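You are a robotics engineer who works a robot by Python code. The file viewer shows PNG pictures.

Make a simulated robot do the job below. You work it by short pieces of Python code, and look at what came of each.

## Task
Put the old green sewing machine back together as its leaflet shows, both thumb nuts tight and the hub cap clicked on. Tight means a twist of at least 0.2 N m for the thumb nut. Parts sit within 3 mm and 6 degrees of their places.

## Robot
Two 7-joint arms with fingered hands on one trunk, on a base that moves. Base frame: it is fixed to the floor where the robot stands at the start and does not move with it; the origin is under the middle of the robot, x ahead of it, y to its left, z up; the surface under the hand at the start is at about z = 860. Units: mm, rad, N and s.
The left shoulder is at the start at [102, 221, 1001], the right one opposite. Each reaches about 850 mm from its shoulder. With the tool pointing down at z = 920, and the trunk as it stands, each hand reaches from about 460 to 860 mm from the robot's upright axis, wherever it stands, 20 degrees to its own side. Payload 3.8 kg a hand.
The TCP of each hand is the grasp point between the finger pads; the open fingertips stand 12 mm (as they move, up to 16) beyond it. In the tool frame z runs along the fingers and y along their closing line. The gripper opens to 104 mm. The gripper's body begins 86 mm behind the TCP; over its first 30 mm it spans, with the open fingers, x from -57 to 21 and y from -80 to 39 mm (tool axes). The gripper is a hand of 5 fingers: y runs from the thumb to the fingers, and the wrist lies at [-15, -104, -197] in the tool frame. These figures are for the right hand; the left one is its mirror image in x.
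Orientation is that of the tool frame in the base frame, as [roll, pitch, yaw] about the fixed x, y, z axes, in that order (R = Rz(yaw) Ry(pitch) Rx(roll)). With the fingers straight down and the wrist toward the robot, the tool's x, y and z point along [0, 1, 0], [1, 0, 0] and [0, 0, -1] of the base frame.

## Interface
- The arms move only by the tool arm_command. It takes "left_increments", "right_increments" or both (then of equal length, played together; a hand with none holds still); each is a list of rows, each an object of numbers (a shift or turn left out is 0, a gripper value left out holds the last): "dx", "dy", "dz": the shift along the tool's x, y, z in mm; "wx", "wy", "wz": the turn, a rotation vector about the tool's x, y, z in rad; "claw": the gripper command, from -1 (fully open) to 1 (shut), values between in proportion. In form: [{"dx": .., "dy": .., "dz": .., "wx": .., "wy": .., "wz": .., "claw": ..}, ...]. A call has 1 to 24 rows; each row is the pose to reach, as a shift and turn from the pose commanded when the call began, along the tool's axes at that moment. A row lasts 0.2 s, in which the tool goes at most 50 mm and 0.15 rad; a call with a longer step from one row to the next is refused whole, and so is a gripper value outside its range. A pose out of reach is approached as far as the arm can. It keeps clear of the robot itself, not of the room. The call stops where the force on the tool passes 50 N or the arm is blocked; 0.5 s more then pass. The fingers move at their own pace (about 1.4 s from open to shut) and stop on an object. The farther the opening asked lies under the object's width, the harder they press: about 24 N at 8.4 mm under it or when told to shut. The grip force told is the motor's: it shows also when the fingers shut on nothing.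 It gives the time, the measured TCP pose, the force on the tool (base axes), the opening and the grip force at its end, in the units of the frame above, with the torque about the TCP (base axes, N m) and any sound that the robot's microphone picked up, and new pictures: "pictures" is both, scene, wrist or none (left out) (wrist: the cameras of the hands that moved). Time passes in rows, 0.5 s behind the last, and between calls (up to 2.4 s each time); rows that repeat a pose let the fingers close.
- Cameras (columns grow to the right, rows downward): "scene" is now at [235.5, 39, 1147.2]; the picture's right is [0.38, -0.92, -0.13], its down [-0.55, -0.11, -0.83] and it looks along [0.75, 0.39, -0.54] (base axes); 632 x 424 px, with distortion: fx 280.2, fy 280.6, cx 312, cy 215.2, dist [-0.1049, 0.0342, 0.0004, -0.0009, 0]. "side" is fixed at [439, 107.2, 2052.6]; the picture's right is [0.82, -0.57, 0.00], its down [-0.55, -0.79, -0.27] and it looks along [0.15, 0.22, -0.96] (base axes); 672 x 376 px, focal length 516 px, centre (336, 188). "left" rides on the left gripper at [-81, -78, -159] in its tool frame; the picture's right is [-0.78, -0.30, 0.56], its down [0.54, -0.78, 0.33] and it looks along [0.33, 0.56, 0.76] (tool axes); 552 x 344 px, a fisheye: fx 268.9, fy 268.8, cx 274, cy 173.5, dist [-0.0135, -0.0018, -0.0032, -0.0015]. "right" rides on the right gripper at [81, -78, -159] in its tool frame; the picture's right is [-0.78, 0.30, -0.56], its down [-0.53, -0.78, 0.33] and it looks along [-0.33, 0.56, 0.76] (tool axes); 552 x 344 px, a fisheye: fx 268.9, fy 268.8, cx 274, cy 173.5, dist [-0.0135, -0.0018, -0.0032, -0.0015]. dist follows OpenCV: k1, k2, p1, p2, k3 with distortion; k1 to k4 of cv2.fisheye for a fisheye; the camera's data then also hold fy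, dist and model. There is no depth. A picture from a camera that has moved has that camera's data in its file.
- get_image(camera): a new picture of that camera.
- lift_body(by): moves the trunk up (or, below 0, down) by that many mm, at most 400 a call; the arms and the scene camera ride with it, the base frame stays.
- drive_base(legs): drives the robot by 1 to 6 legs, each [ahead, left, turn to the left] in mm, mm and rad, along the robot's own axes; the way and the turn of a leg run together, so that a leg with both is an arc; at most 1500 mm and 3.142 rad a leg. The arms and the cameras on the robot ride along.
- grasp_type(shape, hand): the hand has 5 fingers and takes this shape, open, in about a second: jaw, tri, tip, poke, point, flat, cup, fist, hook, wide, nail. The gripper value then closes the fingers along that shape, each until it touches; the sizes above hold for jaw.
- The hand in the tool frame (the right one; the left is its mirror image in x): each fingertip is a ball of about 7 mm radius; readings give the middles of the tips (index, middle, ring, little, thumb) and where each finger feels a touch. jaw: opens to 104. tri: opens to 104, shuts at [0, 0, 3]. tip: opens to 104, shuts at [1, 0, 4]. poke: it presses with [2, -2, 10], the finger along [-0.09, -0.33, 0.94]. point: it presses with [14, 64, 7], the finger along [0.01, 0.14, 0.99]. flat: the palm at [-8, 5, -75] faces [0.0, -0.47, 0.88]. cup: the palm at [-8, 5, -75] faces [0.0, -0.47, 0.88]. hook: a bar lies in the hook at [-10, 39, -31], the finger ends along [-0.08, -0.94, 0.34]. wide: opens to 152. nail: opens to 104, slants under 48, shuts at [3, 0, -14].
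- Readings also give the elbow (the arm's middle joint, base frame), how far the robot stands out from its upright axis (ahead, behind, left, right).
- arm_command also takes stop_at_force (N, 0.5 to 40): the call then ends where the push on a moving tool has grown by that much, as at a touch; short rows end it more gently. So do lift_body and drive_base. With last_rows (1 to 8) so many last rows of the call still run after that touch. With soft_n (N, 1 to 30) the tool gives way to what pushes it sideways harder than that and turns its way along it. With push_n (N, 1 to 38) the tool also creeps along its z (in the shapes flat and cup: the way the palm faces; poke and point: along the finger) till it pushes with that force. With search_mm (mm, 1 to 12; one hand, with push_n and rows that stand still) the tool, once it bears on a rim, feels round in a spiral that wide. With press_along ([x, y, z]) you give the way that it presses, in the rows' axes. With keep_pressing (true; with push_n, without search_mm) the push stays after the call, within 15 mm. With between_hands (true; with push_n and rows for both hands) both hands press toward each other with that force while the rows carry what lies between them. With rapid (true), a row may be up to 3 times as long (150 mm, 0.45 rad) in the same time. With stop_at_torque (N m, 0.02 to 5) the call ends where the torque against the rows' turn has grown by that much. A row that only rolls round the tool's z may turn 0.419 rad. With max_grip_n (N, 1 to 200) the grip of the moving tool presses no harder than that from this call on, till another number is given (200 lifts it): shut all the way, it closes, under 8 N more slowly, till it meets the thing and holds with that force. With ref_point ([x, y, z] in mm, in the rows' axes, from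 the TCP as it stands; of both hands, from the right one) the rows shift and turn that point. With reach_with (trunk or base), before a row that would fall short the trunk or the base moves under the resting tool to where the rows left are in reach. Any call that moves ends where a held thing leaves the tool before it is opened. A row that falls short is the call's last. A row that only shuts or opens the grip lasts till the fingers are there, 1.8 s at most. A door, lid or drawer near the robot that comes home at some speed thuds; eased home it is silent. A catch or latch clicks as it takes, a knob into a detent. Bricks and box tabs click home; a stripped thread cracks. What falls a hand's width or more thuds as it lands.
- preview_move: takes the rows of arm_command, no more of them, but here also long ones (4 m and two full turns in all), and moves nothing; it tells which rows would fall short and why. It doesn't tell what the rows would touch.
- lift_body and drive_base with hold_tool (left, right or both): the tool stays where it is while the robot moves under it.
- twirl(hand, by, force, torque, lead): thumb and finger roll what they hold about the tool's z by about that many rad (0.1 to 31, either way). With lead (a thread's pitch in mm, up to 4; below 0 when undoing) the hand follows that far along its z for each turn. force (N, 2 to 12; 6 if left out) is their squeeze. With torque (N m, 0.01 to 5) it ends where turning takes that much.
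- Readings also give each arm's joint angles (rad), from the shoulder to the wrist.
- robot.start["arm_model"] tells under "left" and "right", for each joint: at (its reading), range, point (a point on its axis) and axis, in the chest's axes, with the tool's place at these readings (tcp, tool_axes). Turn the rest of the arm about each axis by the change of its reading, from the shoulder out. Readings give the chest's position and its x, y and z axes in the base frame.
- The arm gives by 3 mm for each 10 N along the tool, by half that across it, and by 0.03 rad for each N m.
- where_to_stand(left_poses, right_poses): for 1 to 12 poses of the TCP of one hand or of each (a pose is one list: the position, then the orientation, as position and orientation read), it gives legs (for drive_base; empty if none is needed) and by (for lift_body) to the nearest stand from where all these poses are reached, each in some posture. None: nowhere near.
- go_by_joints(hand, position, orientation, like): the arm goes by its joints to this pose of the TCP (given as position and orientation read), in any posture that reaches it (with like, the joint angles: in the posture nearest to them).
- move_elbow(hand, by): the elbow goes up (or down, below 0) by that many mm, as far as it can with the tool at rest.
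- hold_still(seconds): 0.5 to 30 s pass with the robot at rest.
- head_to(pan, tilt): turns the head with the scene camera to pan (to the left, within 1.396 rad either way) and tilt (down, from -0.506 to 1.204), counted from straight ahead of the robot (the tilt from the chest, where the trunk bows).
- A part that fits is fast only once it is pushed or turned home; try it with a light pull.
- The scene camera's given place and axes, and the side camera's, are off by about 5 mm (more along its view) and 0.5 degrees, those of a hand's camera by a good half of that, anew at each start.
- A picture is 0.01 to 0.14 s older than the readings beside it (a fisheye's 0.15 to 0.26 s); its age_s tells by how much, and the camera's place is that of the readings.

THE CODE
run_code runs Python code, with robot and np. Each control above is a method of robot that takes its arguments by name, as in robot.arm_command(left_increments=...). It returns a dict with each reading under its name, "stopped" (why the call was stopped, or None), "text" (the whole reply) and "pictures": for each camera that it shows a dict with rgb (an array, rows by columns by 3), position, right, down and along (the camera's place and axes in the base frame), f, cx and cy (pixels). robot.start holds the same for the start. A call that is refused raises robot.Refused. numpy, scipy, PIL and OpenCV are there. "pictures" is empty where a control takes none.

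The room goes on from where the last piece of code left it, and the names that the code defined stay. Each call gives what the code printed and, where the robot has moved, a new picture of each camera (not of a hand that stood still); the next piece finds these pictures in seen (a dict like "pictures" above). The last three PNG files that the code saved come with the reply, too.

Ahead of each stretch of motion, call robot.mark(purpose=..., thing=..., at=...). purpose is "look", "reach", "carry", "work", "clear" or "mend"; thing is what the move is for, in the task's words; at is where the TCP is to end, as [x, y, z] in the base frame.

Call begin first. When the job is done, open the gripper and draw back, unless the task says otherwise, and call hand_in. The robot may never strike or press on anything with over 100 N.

Request:
begin()

```text
The code runs in /workdir/runs/start0.
clock: 0.0
left_position: [336.8, 466.6, 1286.5]
left_orientation: [3.14, -0.001, 1.571]
left_wrist_force: [0.7, 0.2, -0.1]
left_torque: [-0.03, 0.01, -0.01]
left_opening: 103.9
left_finger_force: 0.0
left_shape: jaw
left_fingertips: [[-6.1, 58.3, 3.0], [11.1, 58.9, 3.8], [27.7, 60.6, 0.5], [42.9, 57.2, -18.9], [0.1, -59.0, 1.4]]
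left_joint angles: [0.504, 2.197, 0.794, 1.065, 1.983, -2.011, -0.03]
left_elbow: [89.6, 441.0, 1191.6]
right_position: [467.5, 17.5, 1258.0]
right_orientation: [3.141, 0.001, 1.571]
right_wrist_force: [-0.4, 0.0, -0.6]
right_torque: [-0.01, -0.02, -0.02]
right_opening: 103.5
right_finger_force: 0.2
right_shape: jaw
right_fingertips: [[5.7, 57.3, 2.7], [-11.0, 58.9, 3.8], [-27.3, 58.8, 0.0], [-43.1, 57.2, -18.5], [-0.2, -59.5, 1.7]]
right_joint angles: [2.74, 0.101, -1.192, 1.026, -1.607, 2.009, -2.187]
right_elbow: [290.6, -225.0, 1227.3]
trunk travel left (down, up): [-100.0, 356.0]
robot x, y, heading: [-0.7, 2.3, -0.003]
stands out: [544.0, 316.0, 528.0, 301.0]
chest position: [64.6, 0.6, 1013.5]
chest axes: [[0.9459, 0.0, -0.3245], [0.0, 1.0, -0.0001], [0.3245, 0.0001, 0.9459]]
head pan, tilt: [0.414, 0.274]
at 0 s; pictures: scene, right, left, side
```

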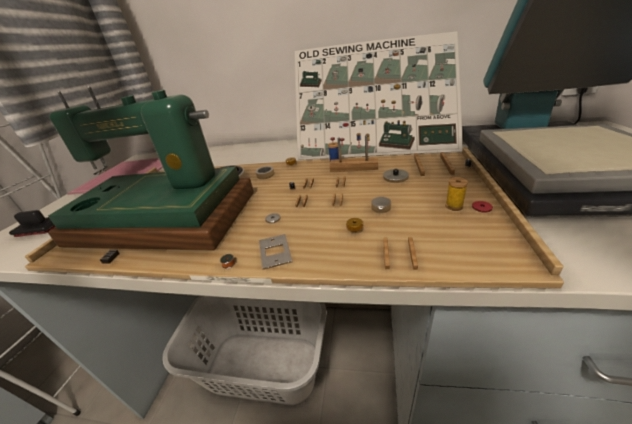

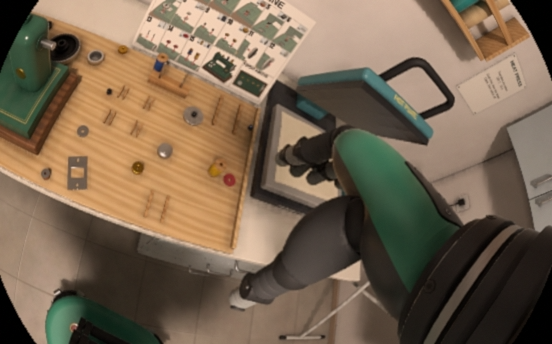

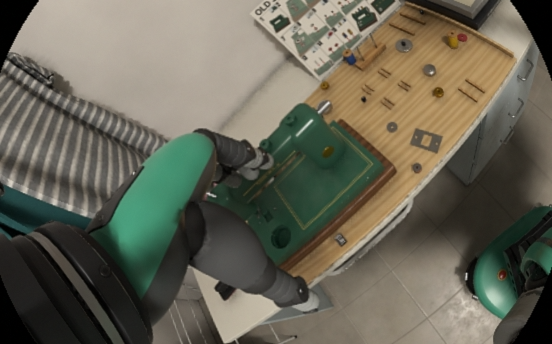

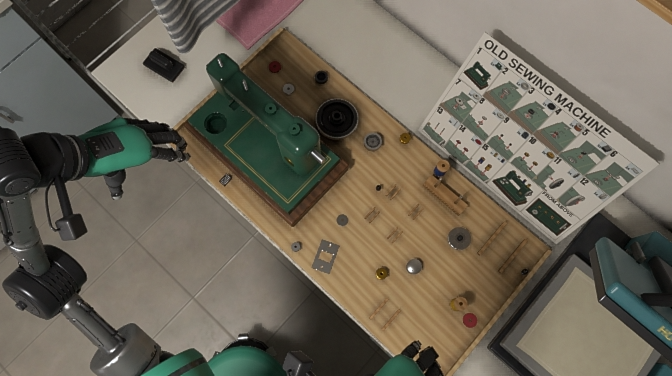

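```python
import cv2, json
from PIL import Image
print(robot.start.keys())
for k,v in robot.start['pictures'].items():
    print(k, {a:(b if a!='rgb' else b.shape) for a,b in v.items()})
print(json.dumps(robot.start['arm_model'], default=lambda x: np.array(x).tolist()))
def crop(p, box, s, name):
    im = p['rgb'] if isinstance(p, dict) else p
    x0,y0,x1,y1 = box
    c = cv2.resize(im[y0:y1,x0:x1], None, fx=s, fy=s, interpolation=cv2.INTER_CUBIC)
    Image.fromarray(c).save(name)
P=robot.start['pictures']
crop(P['scene'],(285,25,475,175),6,'a.png')
crop(P['side'],(410,25,665,250),5,'b.png')
crop(P['side'],(160,20,560,376),3,'c.png')
```

```text
dict_keys(['stopped', 'text', 'clock', 'left_position', 'left_orientation', 'left_wrist_force', 'left_torque', 'left_opening', 'left_finger_force', 'left_shape', 'left_fingertips', 'left_joint angles', 'left_elbow', 'right_position', 'right_orientation', 'right_wrist_force', 'right_torque', 'right_opening', 'right_finger_force', 'right_shape', 'right_fingertips', 'right_joint angles', 'right_elbow', 'trunk travel left (down, up)', 'robot x, y, heading', 'stands out', 'chest position', 'chest axes', 'head pan, tilt', 'pictures', 'arm_model'])
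scene {'position': array([ 235.5,   39. , 1147.2]), 'right': array([ 0.38  , -0.9158, -0.1303]), 'down': array([-0.5469, -0.1089, -0.8301]), 'along': array([ 0.746 ,  0.3867, -0.5422]), 'f': 280.2, 'cx': 312.0, 'cy': 215.2, 'fy': 280.6, 'dist': array([-0.1049,  0.0342,  0.0004, -0.0009,  0.    ]), 'model': 'radial', 'age_s': 0.029, 'rgb': (424, 632, 3)}
right {'position': array([ 388. ,   97.9, 1418.2]), 'right': array([ 0.296 , -0.7757,  0.5574]), 'down': array([-0.7761, -0.5354, -0.333 ]), 'along': array([ 0.5568, -0.3341, -0.7606]), 'f': 268.9, 'cx': 274.0, 'cy': 173.5, 'fy': 268.8, 'dist': array([-0.0135, -0.0018, -0.0032, -0.0015]), 'model': 'fisheye', 'age_s': 0.183, 'rgb': (344, 552, 3)}
left {'position': array([ 258.1,  384.3, 1447.5]), 'right': array([-0.2967, -0.7758, -0.5568]), 'down': array([-0.7762,  0.5357, -0.3327]), 'along': array([ 0.5563,  0.3335, -0.7611]), 'f': 268.9, 'cx': 274.0, 'cy': 173.5, 'fy': 268.8, 'dist': array([-0.0135, -0.0018, -0.0032, -0.0015]), 'model': 'fisheye', 'age_s': 0.227, 'rgb': (344, 552, 3)}
side {'position': array([ 439. ,  107.2, 2052.6]), 'right': array([ 0.8232, -0.5677,  0.    ]), 'down': array([-0.5471, -0.7933, -0.2669]), 'along': array([ 0.1515,  0.2197, -0.9637]), 'f': 516.5, 'cx': 336.0, 'cy': 188.0, 'age_s': 0.041, 'rgb': (376, 672, 3)}
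{"left": {"at": [0.5051, 2.19772, 0.79412, 1.06517, 1.98287, -2.0101, -0.02932], "range": [[-1.15192, 2.96706], [-0.40143, 2.56563], [-2.56563, 2.56563], [0.03491, 2.51327], [-2.86234, 2.86234], [-2.00713, 2.00713], [-3.00197, 3.00197]], "point": [[39.6, 152.0, 0.2], [39.6, 221.0, 0.2], [14.8, 291.9, 45.2], [-33.4, 445.0, 175.1], [-29.4, 474.7, 280.0], [5.1, 480.5, 500.3], [50.6, 480.5, 469.5]], "axis": [[0.0, -1.0, -0.0001], [0.875, 0.0, 0.4841], [0.2841, -0.8097, -0.5135], [0.8989, 0.4113, -0.1513], [-0.1544, -0.026, -0.9877], [0.0158, -0.9996, 0.0238], [-0.8285, 0.0002, 0.56]], "slides": [false, false, false, false, false, false, false], "tcp": [167.9, 465.5, 347.6], "tool_axes": [[0.0006, 1.0, 0.0005], [0.9458, -0.0007, 0.3246], [0.3246, 0.0003, -0.9459]]}, "right": {"at": [2.74052, 0.10105, -1.19276, 1.02608, -1.60727, 2.00922, -2.18742], "range": [[-1.15192, 2.96706], [-0.40143, 2.56563], [-2.56563, 2.56563], [0.03491, 2.51327], [-2.86234, 2.86234], [-2.00713, 2.00713], [-3.00197, 3.00197]], "point": [[39.7, -152.2, 0.2], [39.7, -221.2, 0.2], [73.7, -230.1, 80.4], [144.0, -223.4, 274.5], [152.4, -162.6, 364.6], [139.3, 2.1, 514.4], [184.9, 2.1, 483.6]], "axis": [[0.0, -1.0, -0.0001], [0.9208, 0.0001, -0.3901], [0.3881, -0.1009, 0.9161], [-0.8703, -0.3673, 0.3282], [-0.0584, 0.7385, 0.6717], [-0.4571, 0.5784, -0.6756], [0.8283, 0.0002, -0.5603]], "slides": [false, false, false, false, false, false, false], "tcp": [302.1, 17.2, 361.7], "tool_axes": [[-0.0001, 1.0, 0.0002], [0.9459, 0.0001, 0.3244], [0.3244, 0.0002, -0.9459]]}}
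at 0 s; pictures: a.png, b.png, c.png
```

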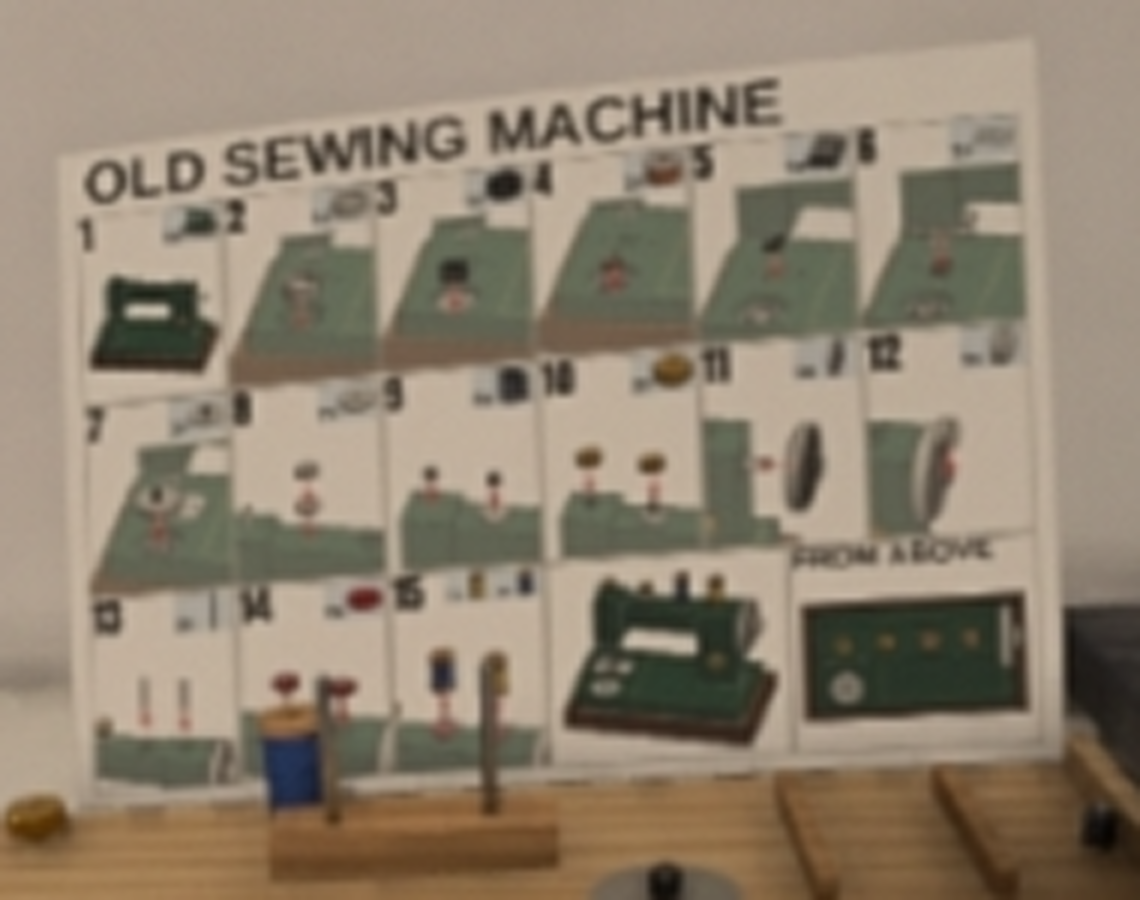

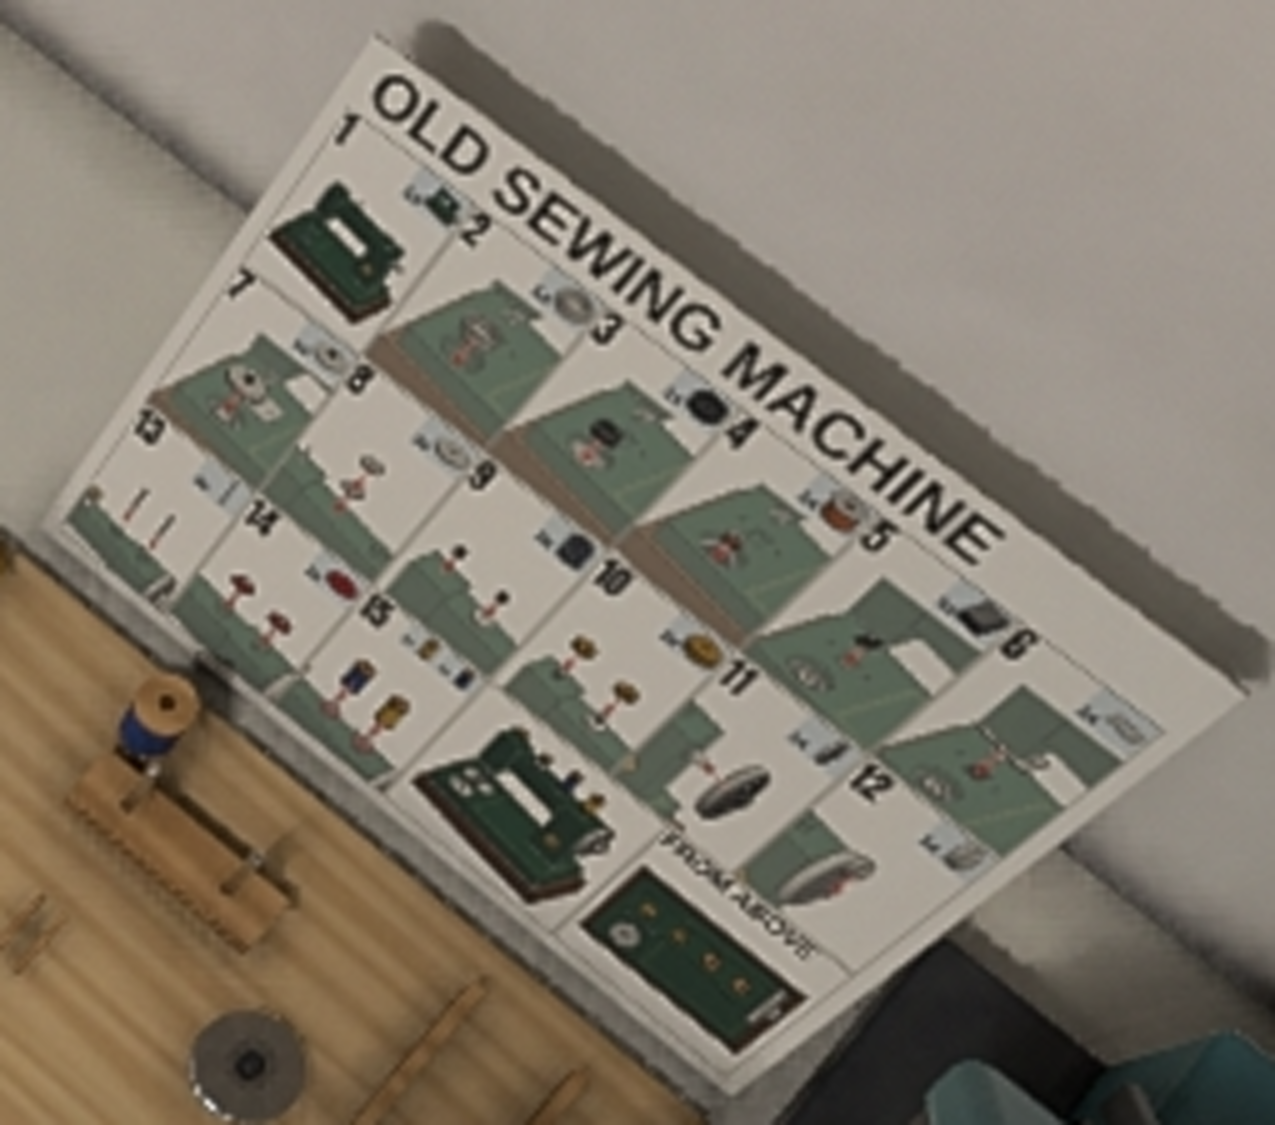

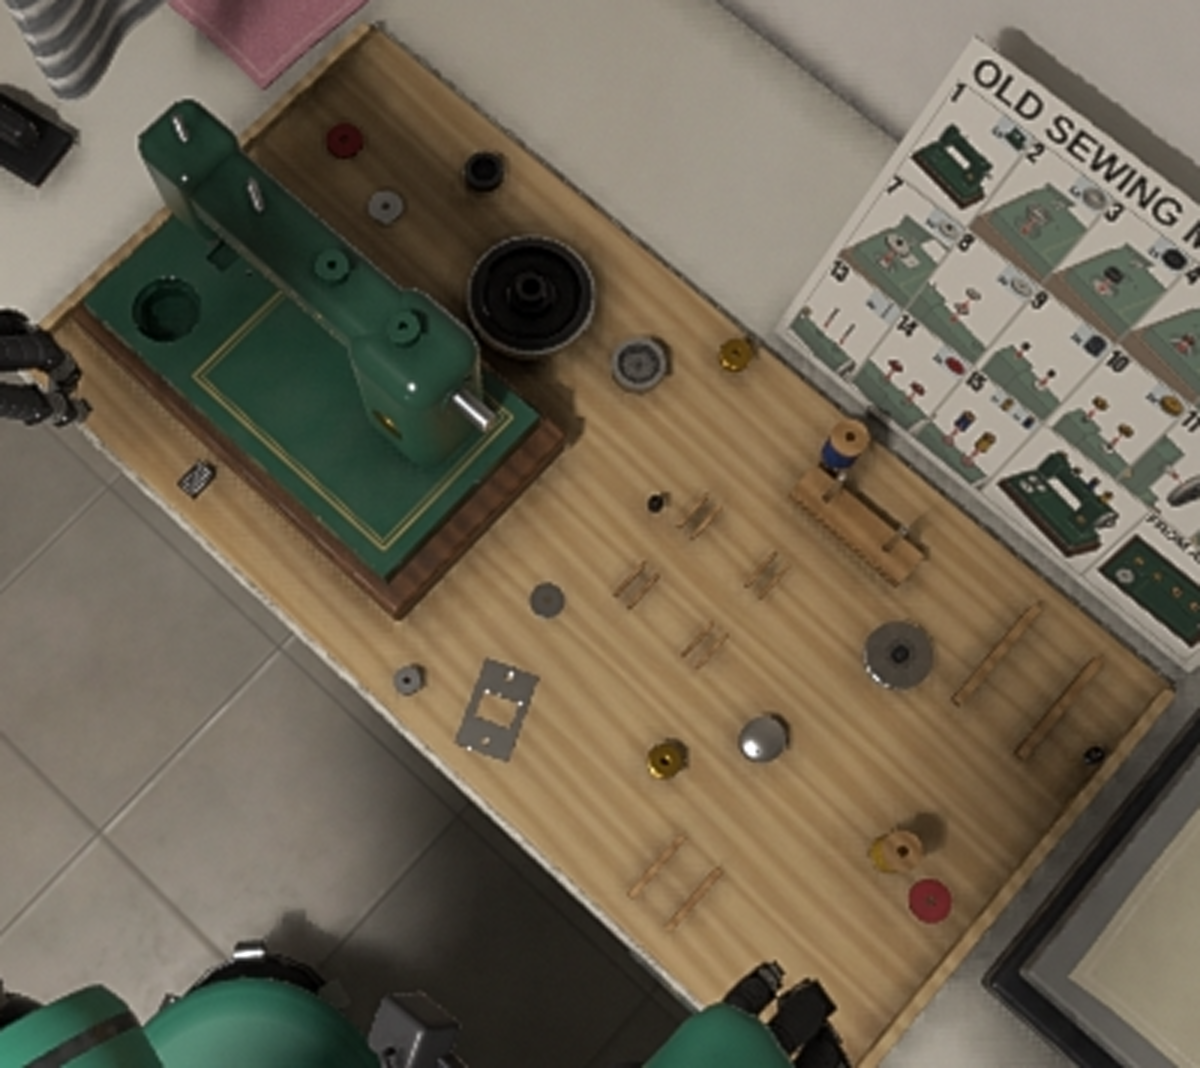

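```python
from scipy.spatial.transform import Rotation as Rot
import time
np.set_printoptions(precision=2, suppress=True, linewidth=160)
def camR(p): return np.array([p['right'],p['down'],p['along']],float)
def proj(p, X):
    X=np.asarray(X,float); sh=X.shape[:-1]
    c=(X.reshape(-1,3)-np.array(p['position']))@camR(p).T
    fx=p['f']; fy=p.get('fy',fx); m=p.get('model')
    if m=='fisheye':
        r=np.hypot(c[:,0],c[:,1]); th=np.arctan2(r,c[:,2]); k=p['dist']
        td=th*(1+k[0]*th**2+k[1]*th**4+k[2]*th**6+k[3]*th**8)
        x=c[:,0]/np.maximum(r,1e-9)*td; y=c[:,1]/np.maximum(r,1e-9)*td
    else:
        x=c[:,0]/c[:,2]; y=c[:,1]/c[:,2]
        if m=='radial':
            k1,k2,p1,p2,k3=p['dist']; r2=x*x+y*y; g=1+k1*r2+k2*r2*r2+k3*r2**3
            x,y=x*g+2*p1*x*y+p2*(r2+2*x*x), y*g+p1*(r2+2*y*y)+2*p2*x*y
    return np.stack([fx*x+p['cx'],fy*y+p['cy']],-1).reshape(sh+(2,))
def ray(p,uv):
    uv=np.asarray(uv,float); sh=uv.shape[:-1]; uv=uv.reshape(-1,2)
    fx=p['f']; fy=p.get('fy',fx); m=p.get('model')
    x=(uv[:,0]-p['cx'])/fx; y=(uv[:,1]-p['cy'])/fy
    if m=='fisheye':
        td=np.hypot(x,y); th=td.copy(); k=p['dist']
        for _ in range(20): th=td/(1+k[0]*th**2+k[1]*th**4+k[2]*th**6+k[3]*th**8)
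        s=np.sin(th)/np.maximum(td,1e-9); d=np.stack([x*s,y*s,np.cos(th)],-1)
    else:
        if m=='radial':
            k1,k2,p1,p2,k3=p['dist']; x0,y0=x.copy(),y.copy()
            for _ in range(30):
                r2=x*x+y*y; g=1+k1*r2+k2*r2*r2+k3*r2**3
                x,y=(x0-2*p1*x*y-p2*(r2+2*x*x))/g,(y0-p1*(r2+2*y*y)-2*p2*x*y)/g
        d=np.stack([x,y,np.ones_like(x)],-1)
    d=d@camR(p); d/=np.linalg.norm(d,axis=1)[:,None]
    return d.reshape(sh+(3,))
def onz(p,uv,z):
    d=ray(p,uv); o=np.array(p['position'],float)
    t=(z-o[2])/d[...,2]
    return o+d*t[...,None]
def tri(obs):
    A=np.zeros((3,3)); b=np.zeros(3)
    for p,uv in obs:
        d=ray(p,uv); M=np.eye(3)-np.outer(d,d); A+=M; b+=M@np.array(p['position'])
    X=np.linalg.solve(A,b)
    return X,[np.round(proj(p,X)-np.array(uv),1) for p,uv in obs]
def getimg(cam):
    r=robot.get_image(camera=cam)
    return r['pictures'][cam]
def avgimg(cam,n=6):
    ps=[getimg(cam) for _ in range(n)]
    p=dict(ps[-1]); p['rgb']=np.clip(np.mean([q['rgb'].astype(float) for q in ps],0)+.5,0,255).astype(np.uint8)
    return p
def plane_view(p,o,ex,ey,w,h,s):
    # picture of plane: origin o (top left), ex right, ey down; s px per mm
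    u,v=np.meshgrid(np.arange(int(w*s))/s,np.arange(int(h*s))/s)
    X=np.array(o)+u[...,None]*np.array(ex)+v[...,None]*np.array(ey)
    uv=proj(p,X).astype(np.float32)
    return cv2.remap(p['rgb'],uv[...,0],uv[...,1],cv2.INTER_CUBIC)
t=time.time()
A0={c:avgimg(c,8) for c in ['scene','side','left','right']}
print(time.time()-t)
r=robot.get_image(camera='side'); print(r['text'])
crop(A0['scene'],(20,75,330,290),4,'a.png')
crop(A0['scene'],(260,125,570,290),4,'b.png')
crop(A0['left'],(200,0,530,300),4,'c.png')
```

```text
36.3238685131073
taken
at 0 s; pictures: a.png, b.png, c.png
```

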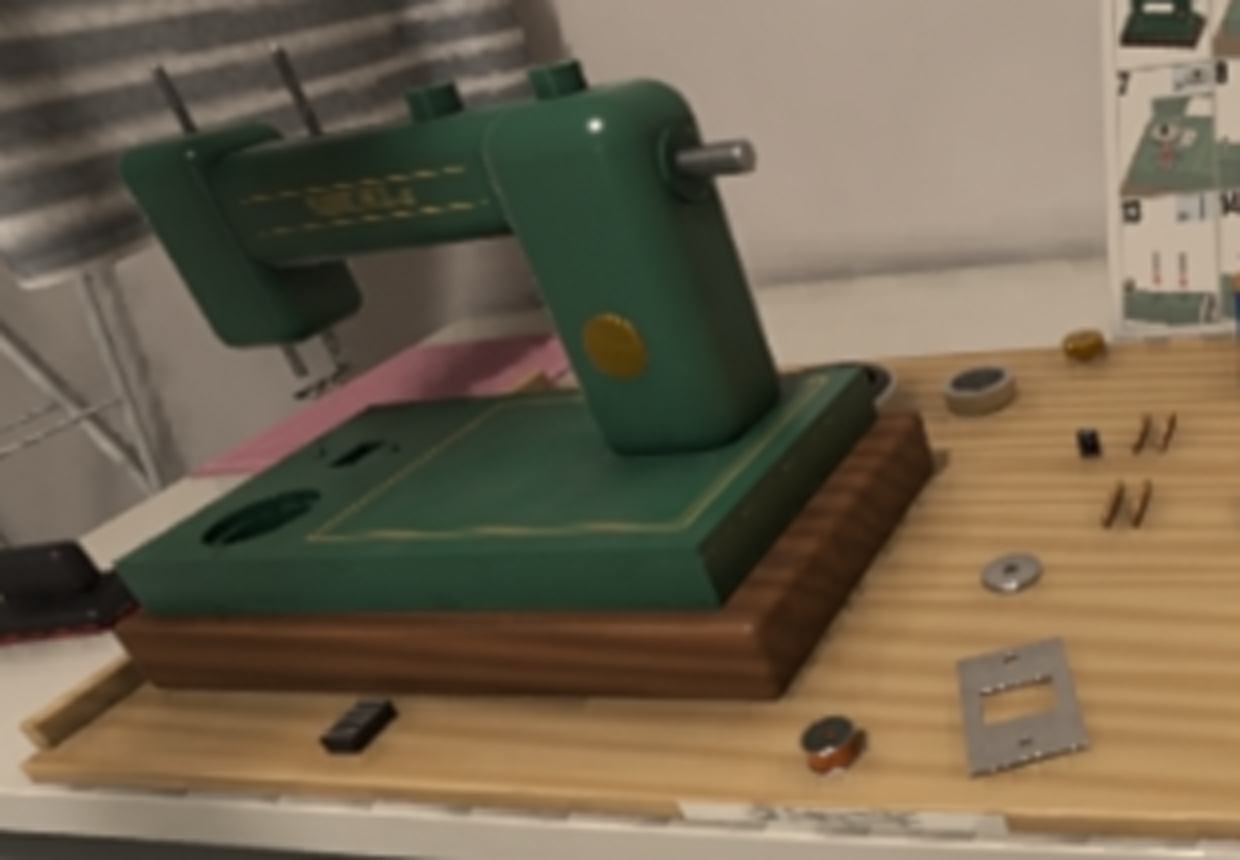

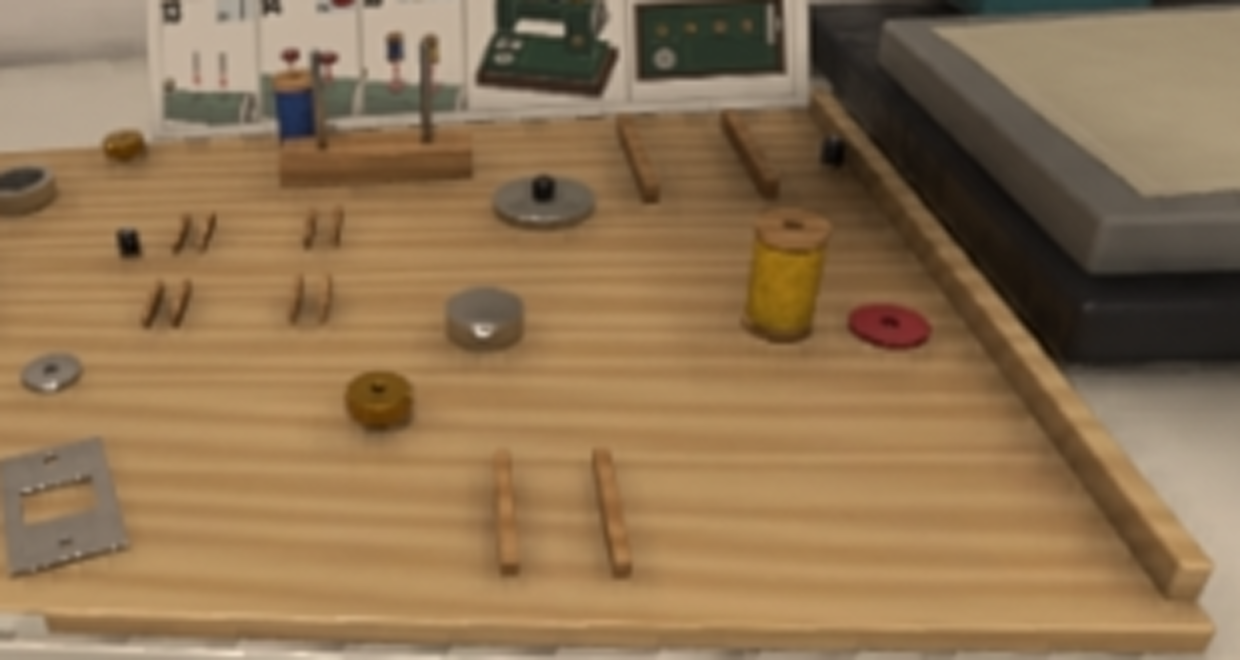

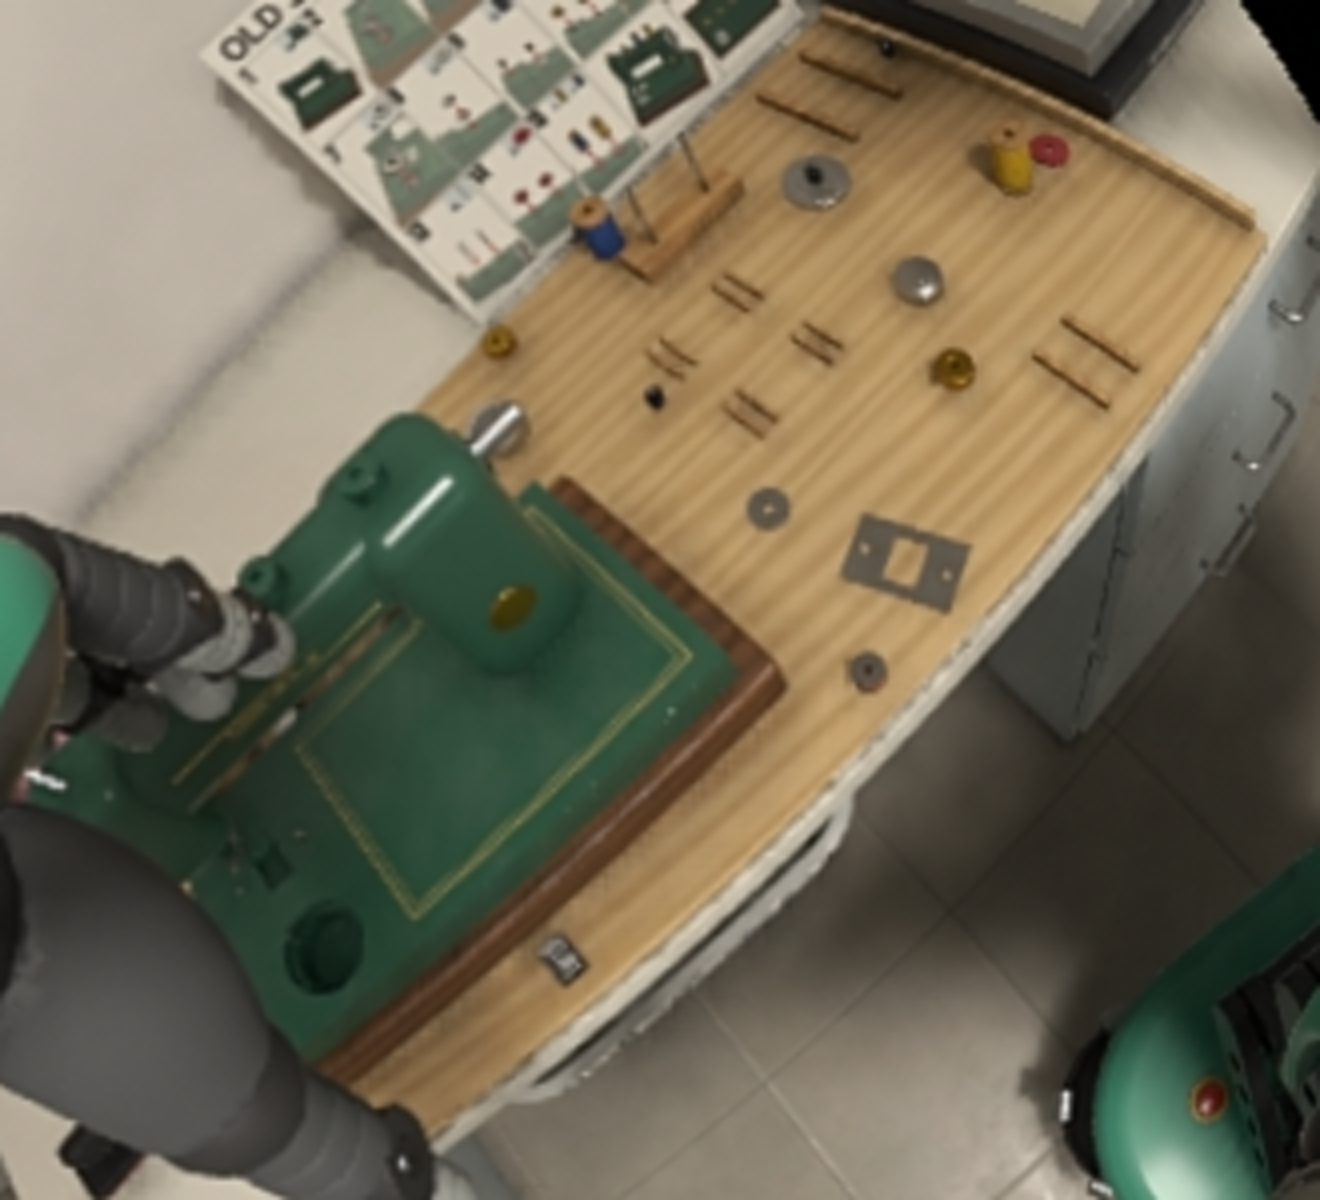

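```python
S,D,L,Rr=A0['scene'],A0['side'],A0['left'],A0['right']
def c2p(uv,box,s): return [box[0]+(uv[0]+.5)/s-.5, box[1]+(uv[1]+.5)/s-.5]
pts={'felt_r':[(S,c2p((890,325),(260,125),4)),(D,c2p((930,900),(160,20),3)),(L,c2p((1049,150),(200,0),4))],
'disc':[(S,c2p((51,372),(260,125),4)),(D,c2p((547,600),(160,20),3)),(L,c2p((768,508),(200,0),4))],
'plate':[(S,c2p((58,503),(260,125),4)),(D,c2p((498,709),(160,20),3)),(L,c2p((906,562),(200,0),4))],
'nutA':[(S,c2p((379,389),(260,125),4)),(D,c2p((665,761),(160,20),3)),(L,c2p((955,366),(200,0),4))],
'bobbin':[(S,c2p((829,736),(20,75),4)),(D,c2p((408,680),(160,20),3)),(L,c2p((868,670),(200,0),4))],
'yspool':[(S,c2p((793,224),(260,125),4)),(D,c2p((902,851),(160,20),3)),(L,c2p((1010,133),(200,0),4))],
'boss2':[(S,c2p((553,66),(20,75),4)),(D,c2p((403,325),(160,20),3)),(L,c2p((360,480),(200,0),4))],
'boss1':[(S,c2p((432,88),(20,75),4)),(D,c2p((331,265),(160,20),3)),(L,c2p((259,576),(200,0),4))],
'stud2':[(S,c2p((279,50),(20,75),4)),(D,c2p((252,181),(160,20),3))],
'stud1':[(S,c2p((160,70),(20,75),4)),(D,c2p((177,119),(160,20),3))],
'well':[(S,c2p((261,517),(20,75),4)),(D,c2p((167,309),(160,20),3)),(L,c2p((324,948),(200,0),4))],
'shaft':[(S,c2p((745,156),(20,75),4)),(D,c2p((493,421),(160,20),3)),(L,c2p((517,415),(200,0),4))],
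'feedhole':[(S,c2p((358,454),(20,75),4)),(D,c2p((224,254),(160,20),3)),(L,c2p((268,866),(200,0),4))],
}
for k,o in pts.items(): print(k,*tri(o))
def top(p,z,x0=350,x1=900,y0=-150,y1=750,s=1.6): return plane_view(p,[x1,y1,z],[0,-1,0],[-1,0,0],y1-y0,x1-x0,s)
Image.fromarray(top(D,860)).save('a.png')
Image.fromarray(top(S,860)).save('b.png')
Image.fromarray(top(Rr,860)).save('c.png')
```

```text
felt_r [696.04 -43.66 874.06] [array([-2.1, -0.1]), array([0.8, 1.2]), array([ 0.1, -0. ])]
disc [592.02 304.55 873.69] [array([ 0.6, -0.7]), array([-0. ,  0.3]), array([-0.2,  0.7])]
plate [512.49 256.57 871.25] [array([ 1.1, -0.9]), array([-0.3,  0.4]), array([-0.3,  0.7])]
nutA [593.72 150.9  883.83] [array([-0.5, -0.2]), array([0.4, 0.5]), array([-0.1,  0.2])]
bobbin [467.81 313.13 880.27] [array([ 1.4, -1.1]), array([-0.5,  0.3]), array([-0.2,  0.8])]
yspool [690.26   0.67 920.98] [array([-1.5,  0. ]), array([0.6, 1.1]), array([-0.1, -0.1])]
boss2 [ 585.84  469.16 1109.26] [array([1.4, 0.5]), array([-1.2,  0.9]), array([-1.3, -0.6])]
boss1 [ 571.26  530.65 1110.33] [array([ 1.4, -0.3]), array([-0.5,  0.7]), array([-0.8,  0.6])]
stud2 [ 556.57  600.75 1135.6 ] [array([ 1.9, -0.1]), array([-1.5,  0. ])]
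stud1 [ 539.28  666.61 1136.45] [array([ 2.1, -0.1]), array([-1.6,  0.1])]
well [470.04 647.26 943.02] [array([ 2.9, -1.3]), array([-1. ,  0.7]), array([-0.4,  1.3])]
shaft [ 604.81  396.4  1062.17] [array([1.7, 0.4]), array([-1.7,  0.4]), array([-0.9, -0.8])]
feedhole [532.25 662.48 943.25] [array([ 1.8, -1.2]), array([-0.5, -0.1]), array([0.4, 1.4])]
at 0 s; pictures: a.png, b.png, c.png
```

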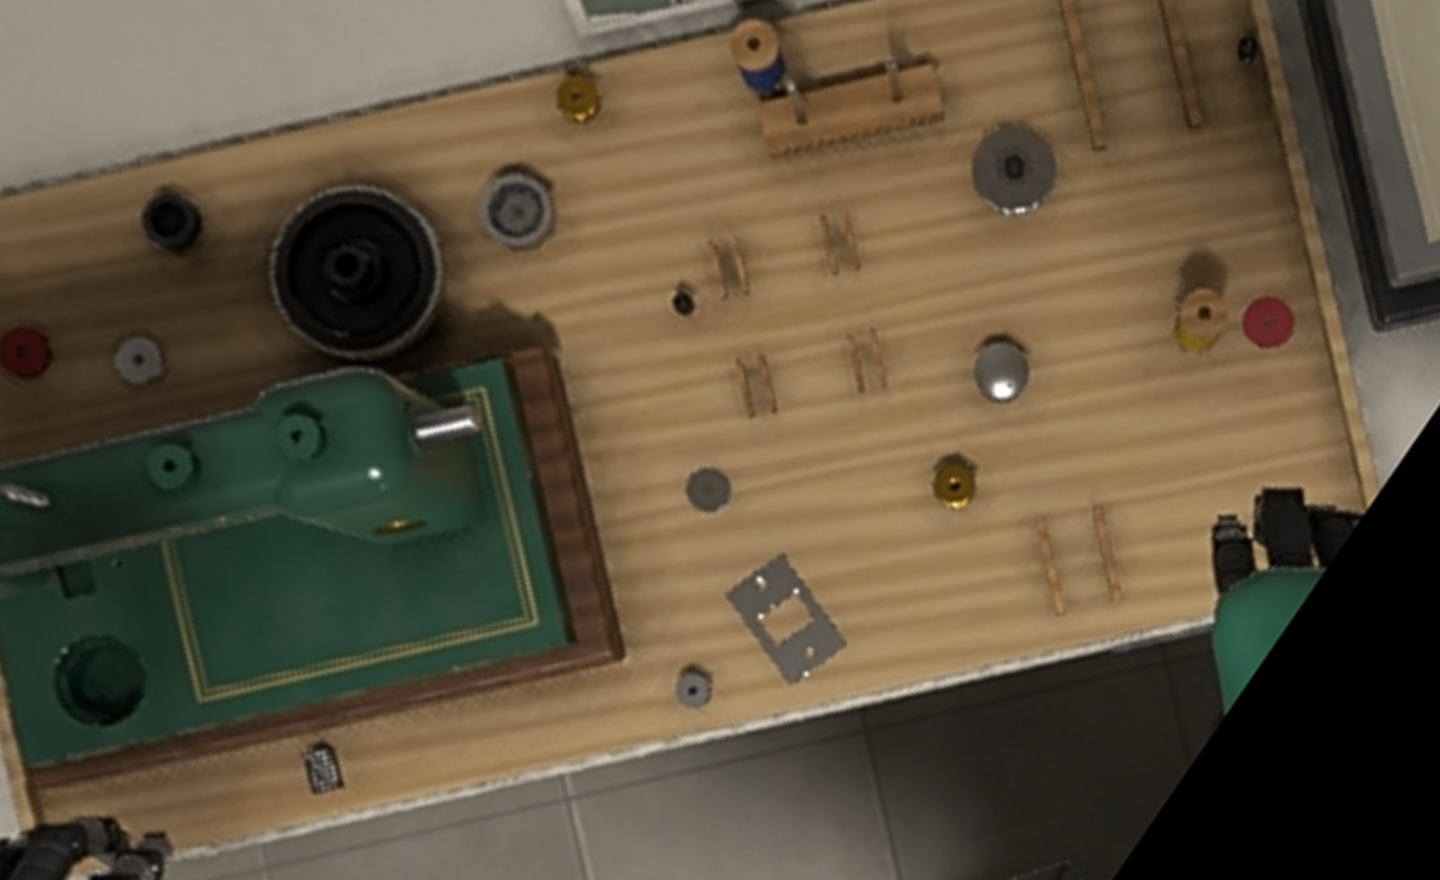

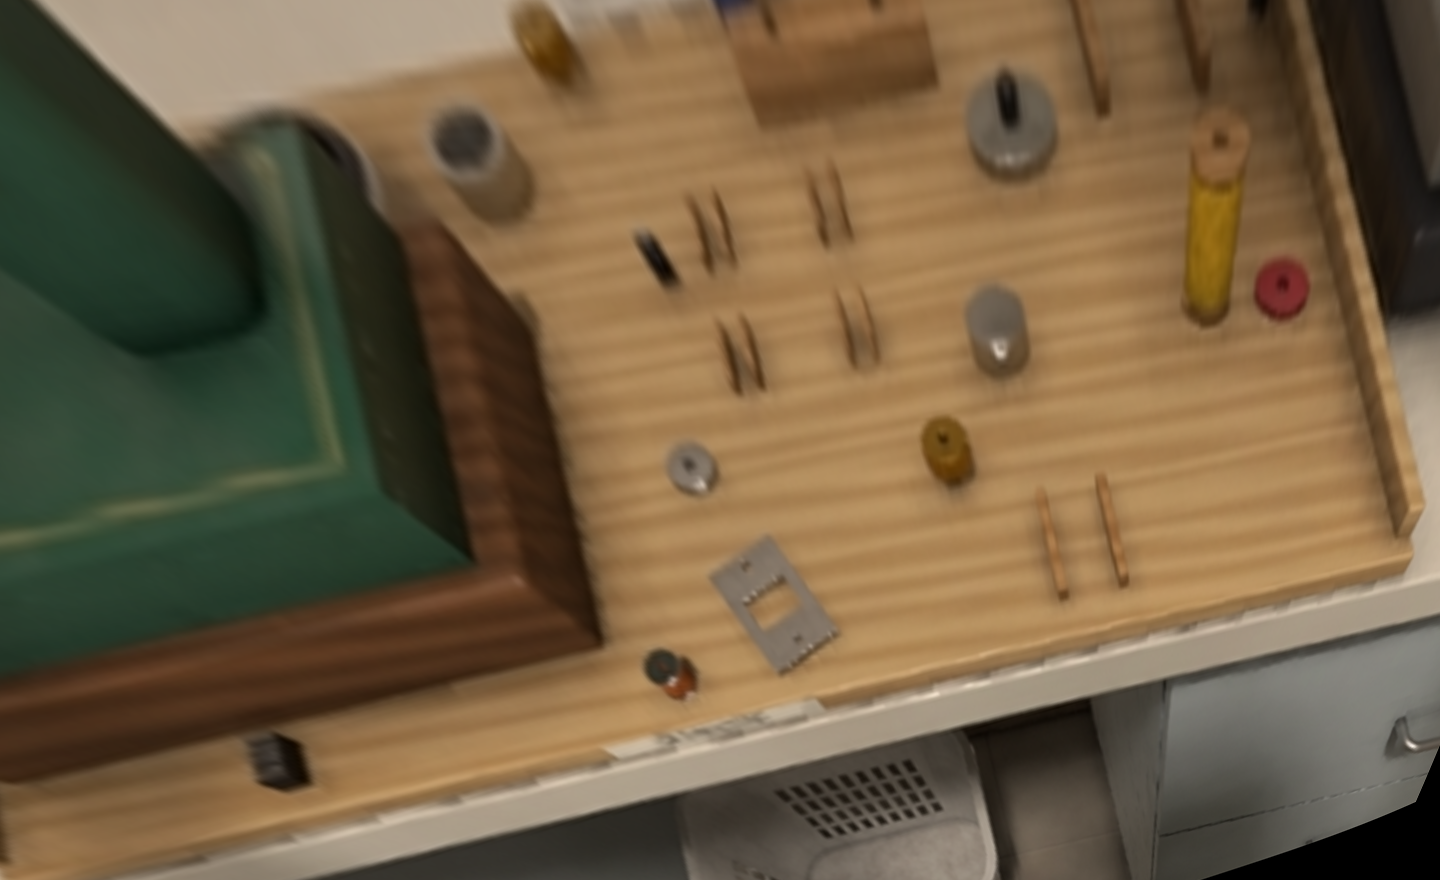

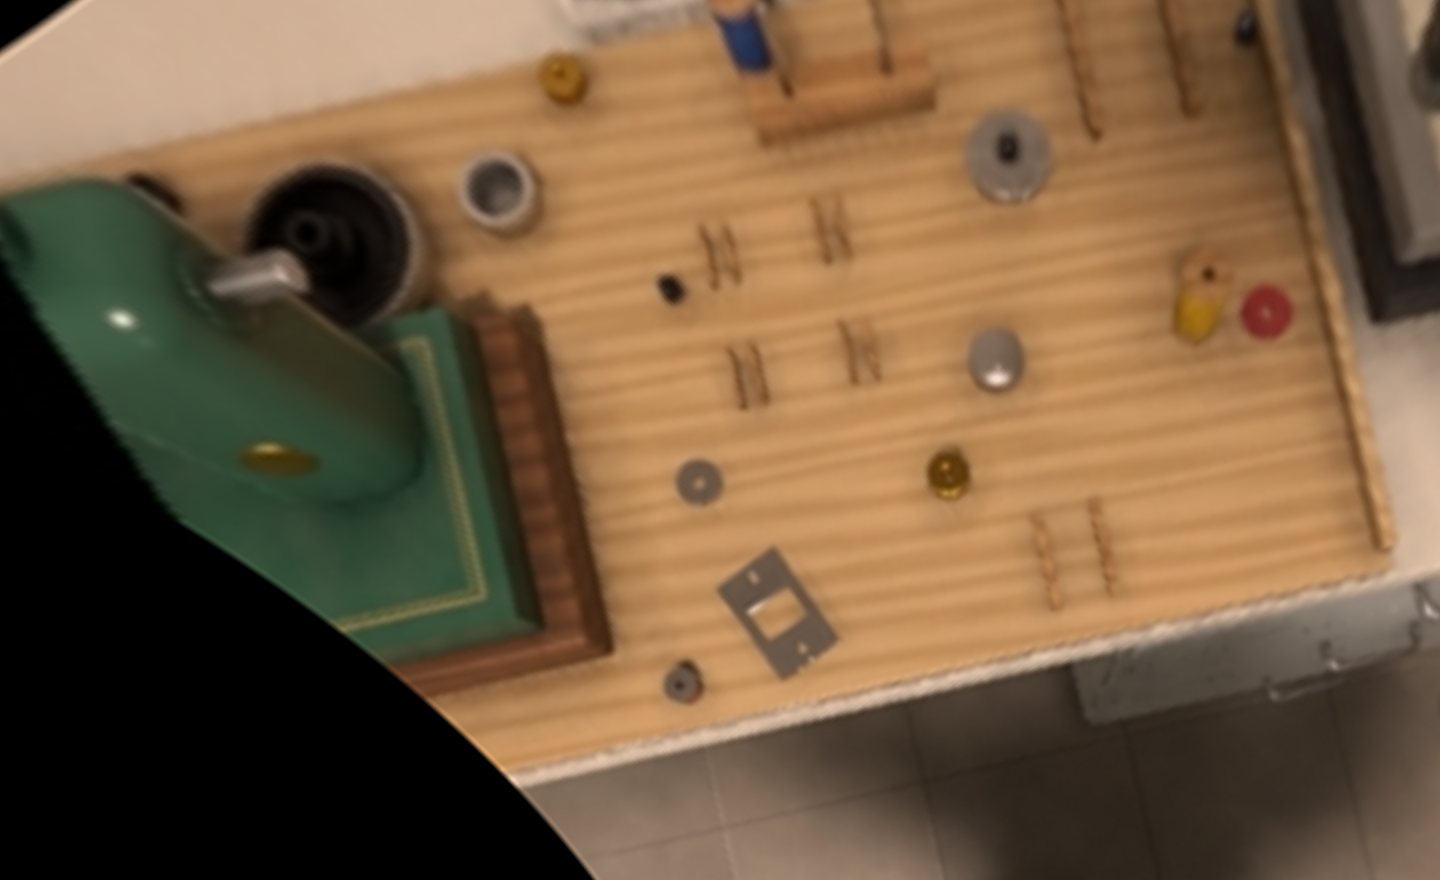

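```python
crop(Rr,(120,0,330,130),6,'a.png')
TL,_=tri([(S,c2p((57,157),(285,25),6)),(D,c2p((376,35),(410,25),5)),(L,c2p((198,55),(200,0),4))]); print(TL,_)
TR,_=tri([(S,c2p((1034,38),(285,25),6)),(D,c2p((1247,692),(410,25),5))]); print(TR,_)
BL,_=tri([(S,c2p((80,808),(285,25),6)),(D,c2p((41,527),(410,25),5)),(L,c2p((478,322),(200,0),4))]); print(BL,_)
BR,_=tri([(S,c2p((1064,757),(285,25),6)),(D,c2p((730,1097),(410,25),5))]); print(BR,_)
ex=(TR-TL+BR-BL)/2; W=np.linalg.norm(ex); ex/=W
ey=(BL-TL+BR-TR)/2; H=np.linalg.norm(ey); ey/=H
print(W,H,ex,ey)
Image.fromarray(plane_view(D,TL,ex,ey,W,H,3.6)).save('b.png')
Image.fromarray(plane_view(S,TL,ex,ey,W,H,3.6)).save('c.png')
```

```text
[1019.92  418.95 1125.34] [array([ 0.7, -0.1]), array([-0.6,  0.2]), array([-0.4,  0.2])]
[1114.02   11.67 1126.23] [array([-0.5,  0.1]), array([0.4, 0.5])]
[875.36 385.18 866.72] [array([ 0.4, -0.7]), array([ 0.1, -0.1]), array([0.2, 0.8])]
[967.34 -23.34 866.47] [array([-0.8,  0. ]), array([0.5, 0.7])]
418.374935434258 299.27598841984957 [ 0.22 -0.97  0.  ] [-0.49 -0.11 -0.87]
at 0 s; pictures: a.png, b.png, c.png
```

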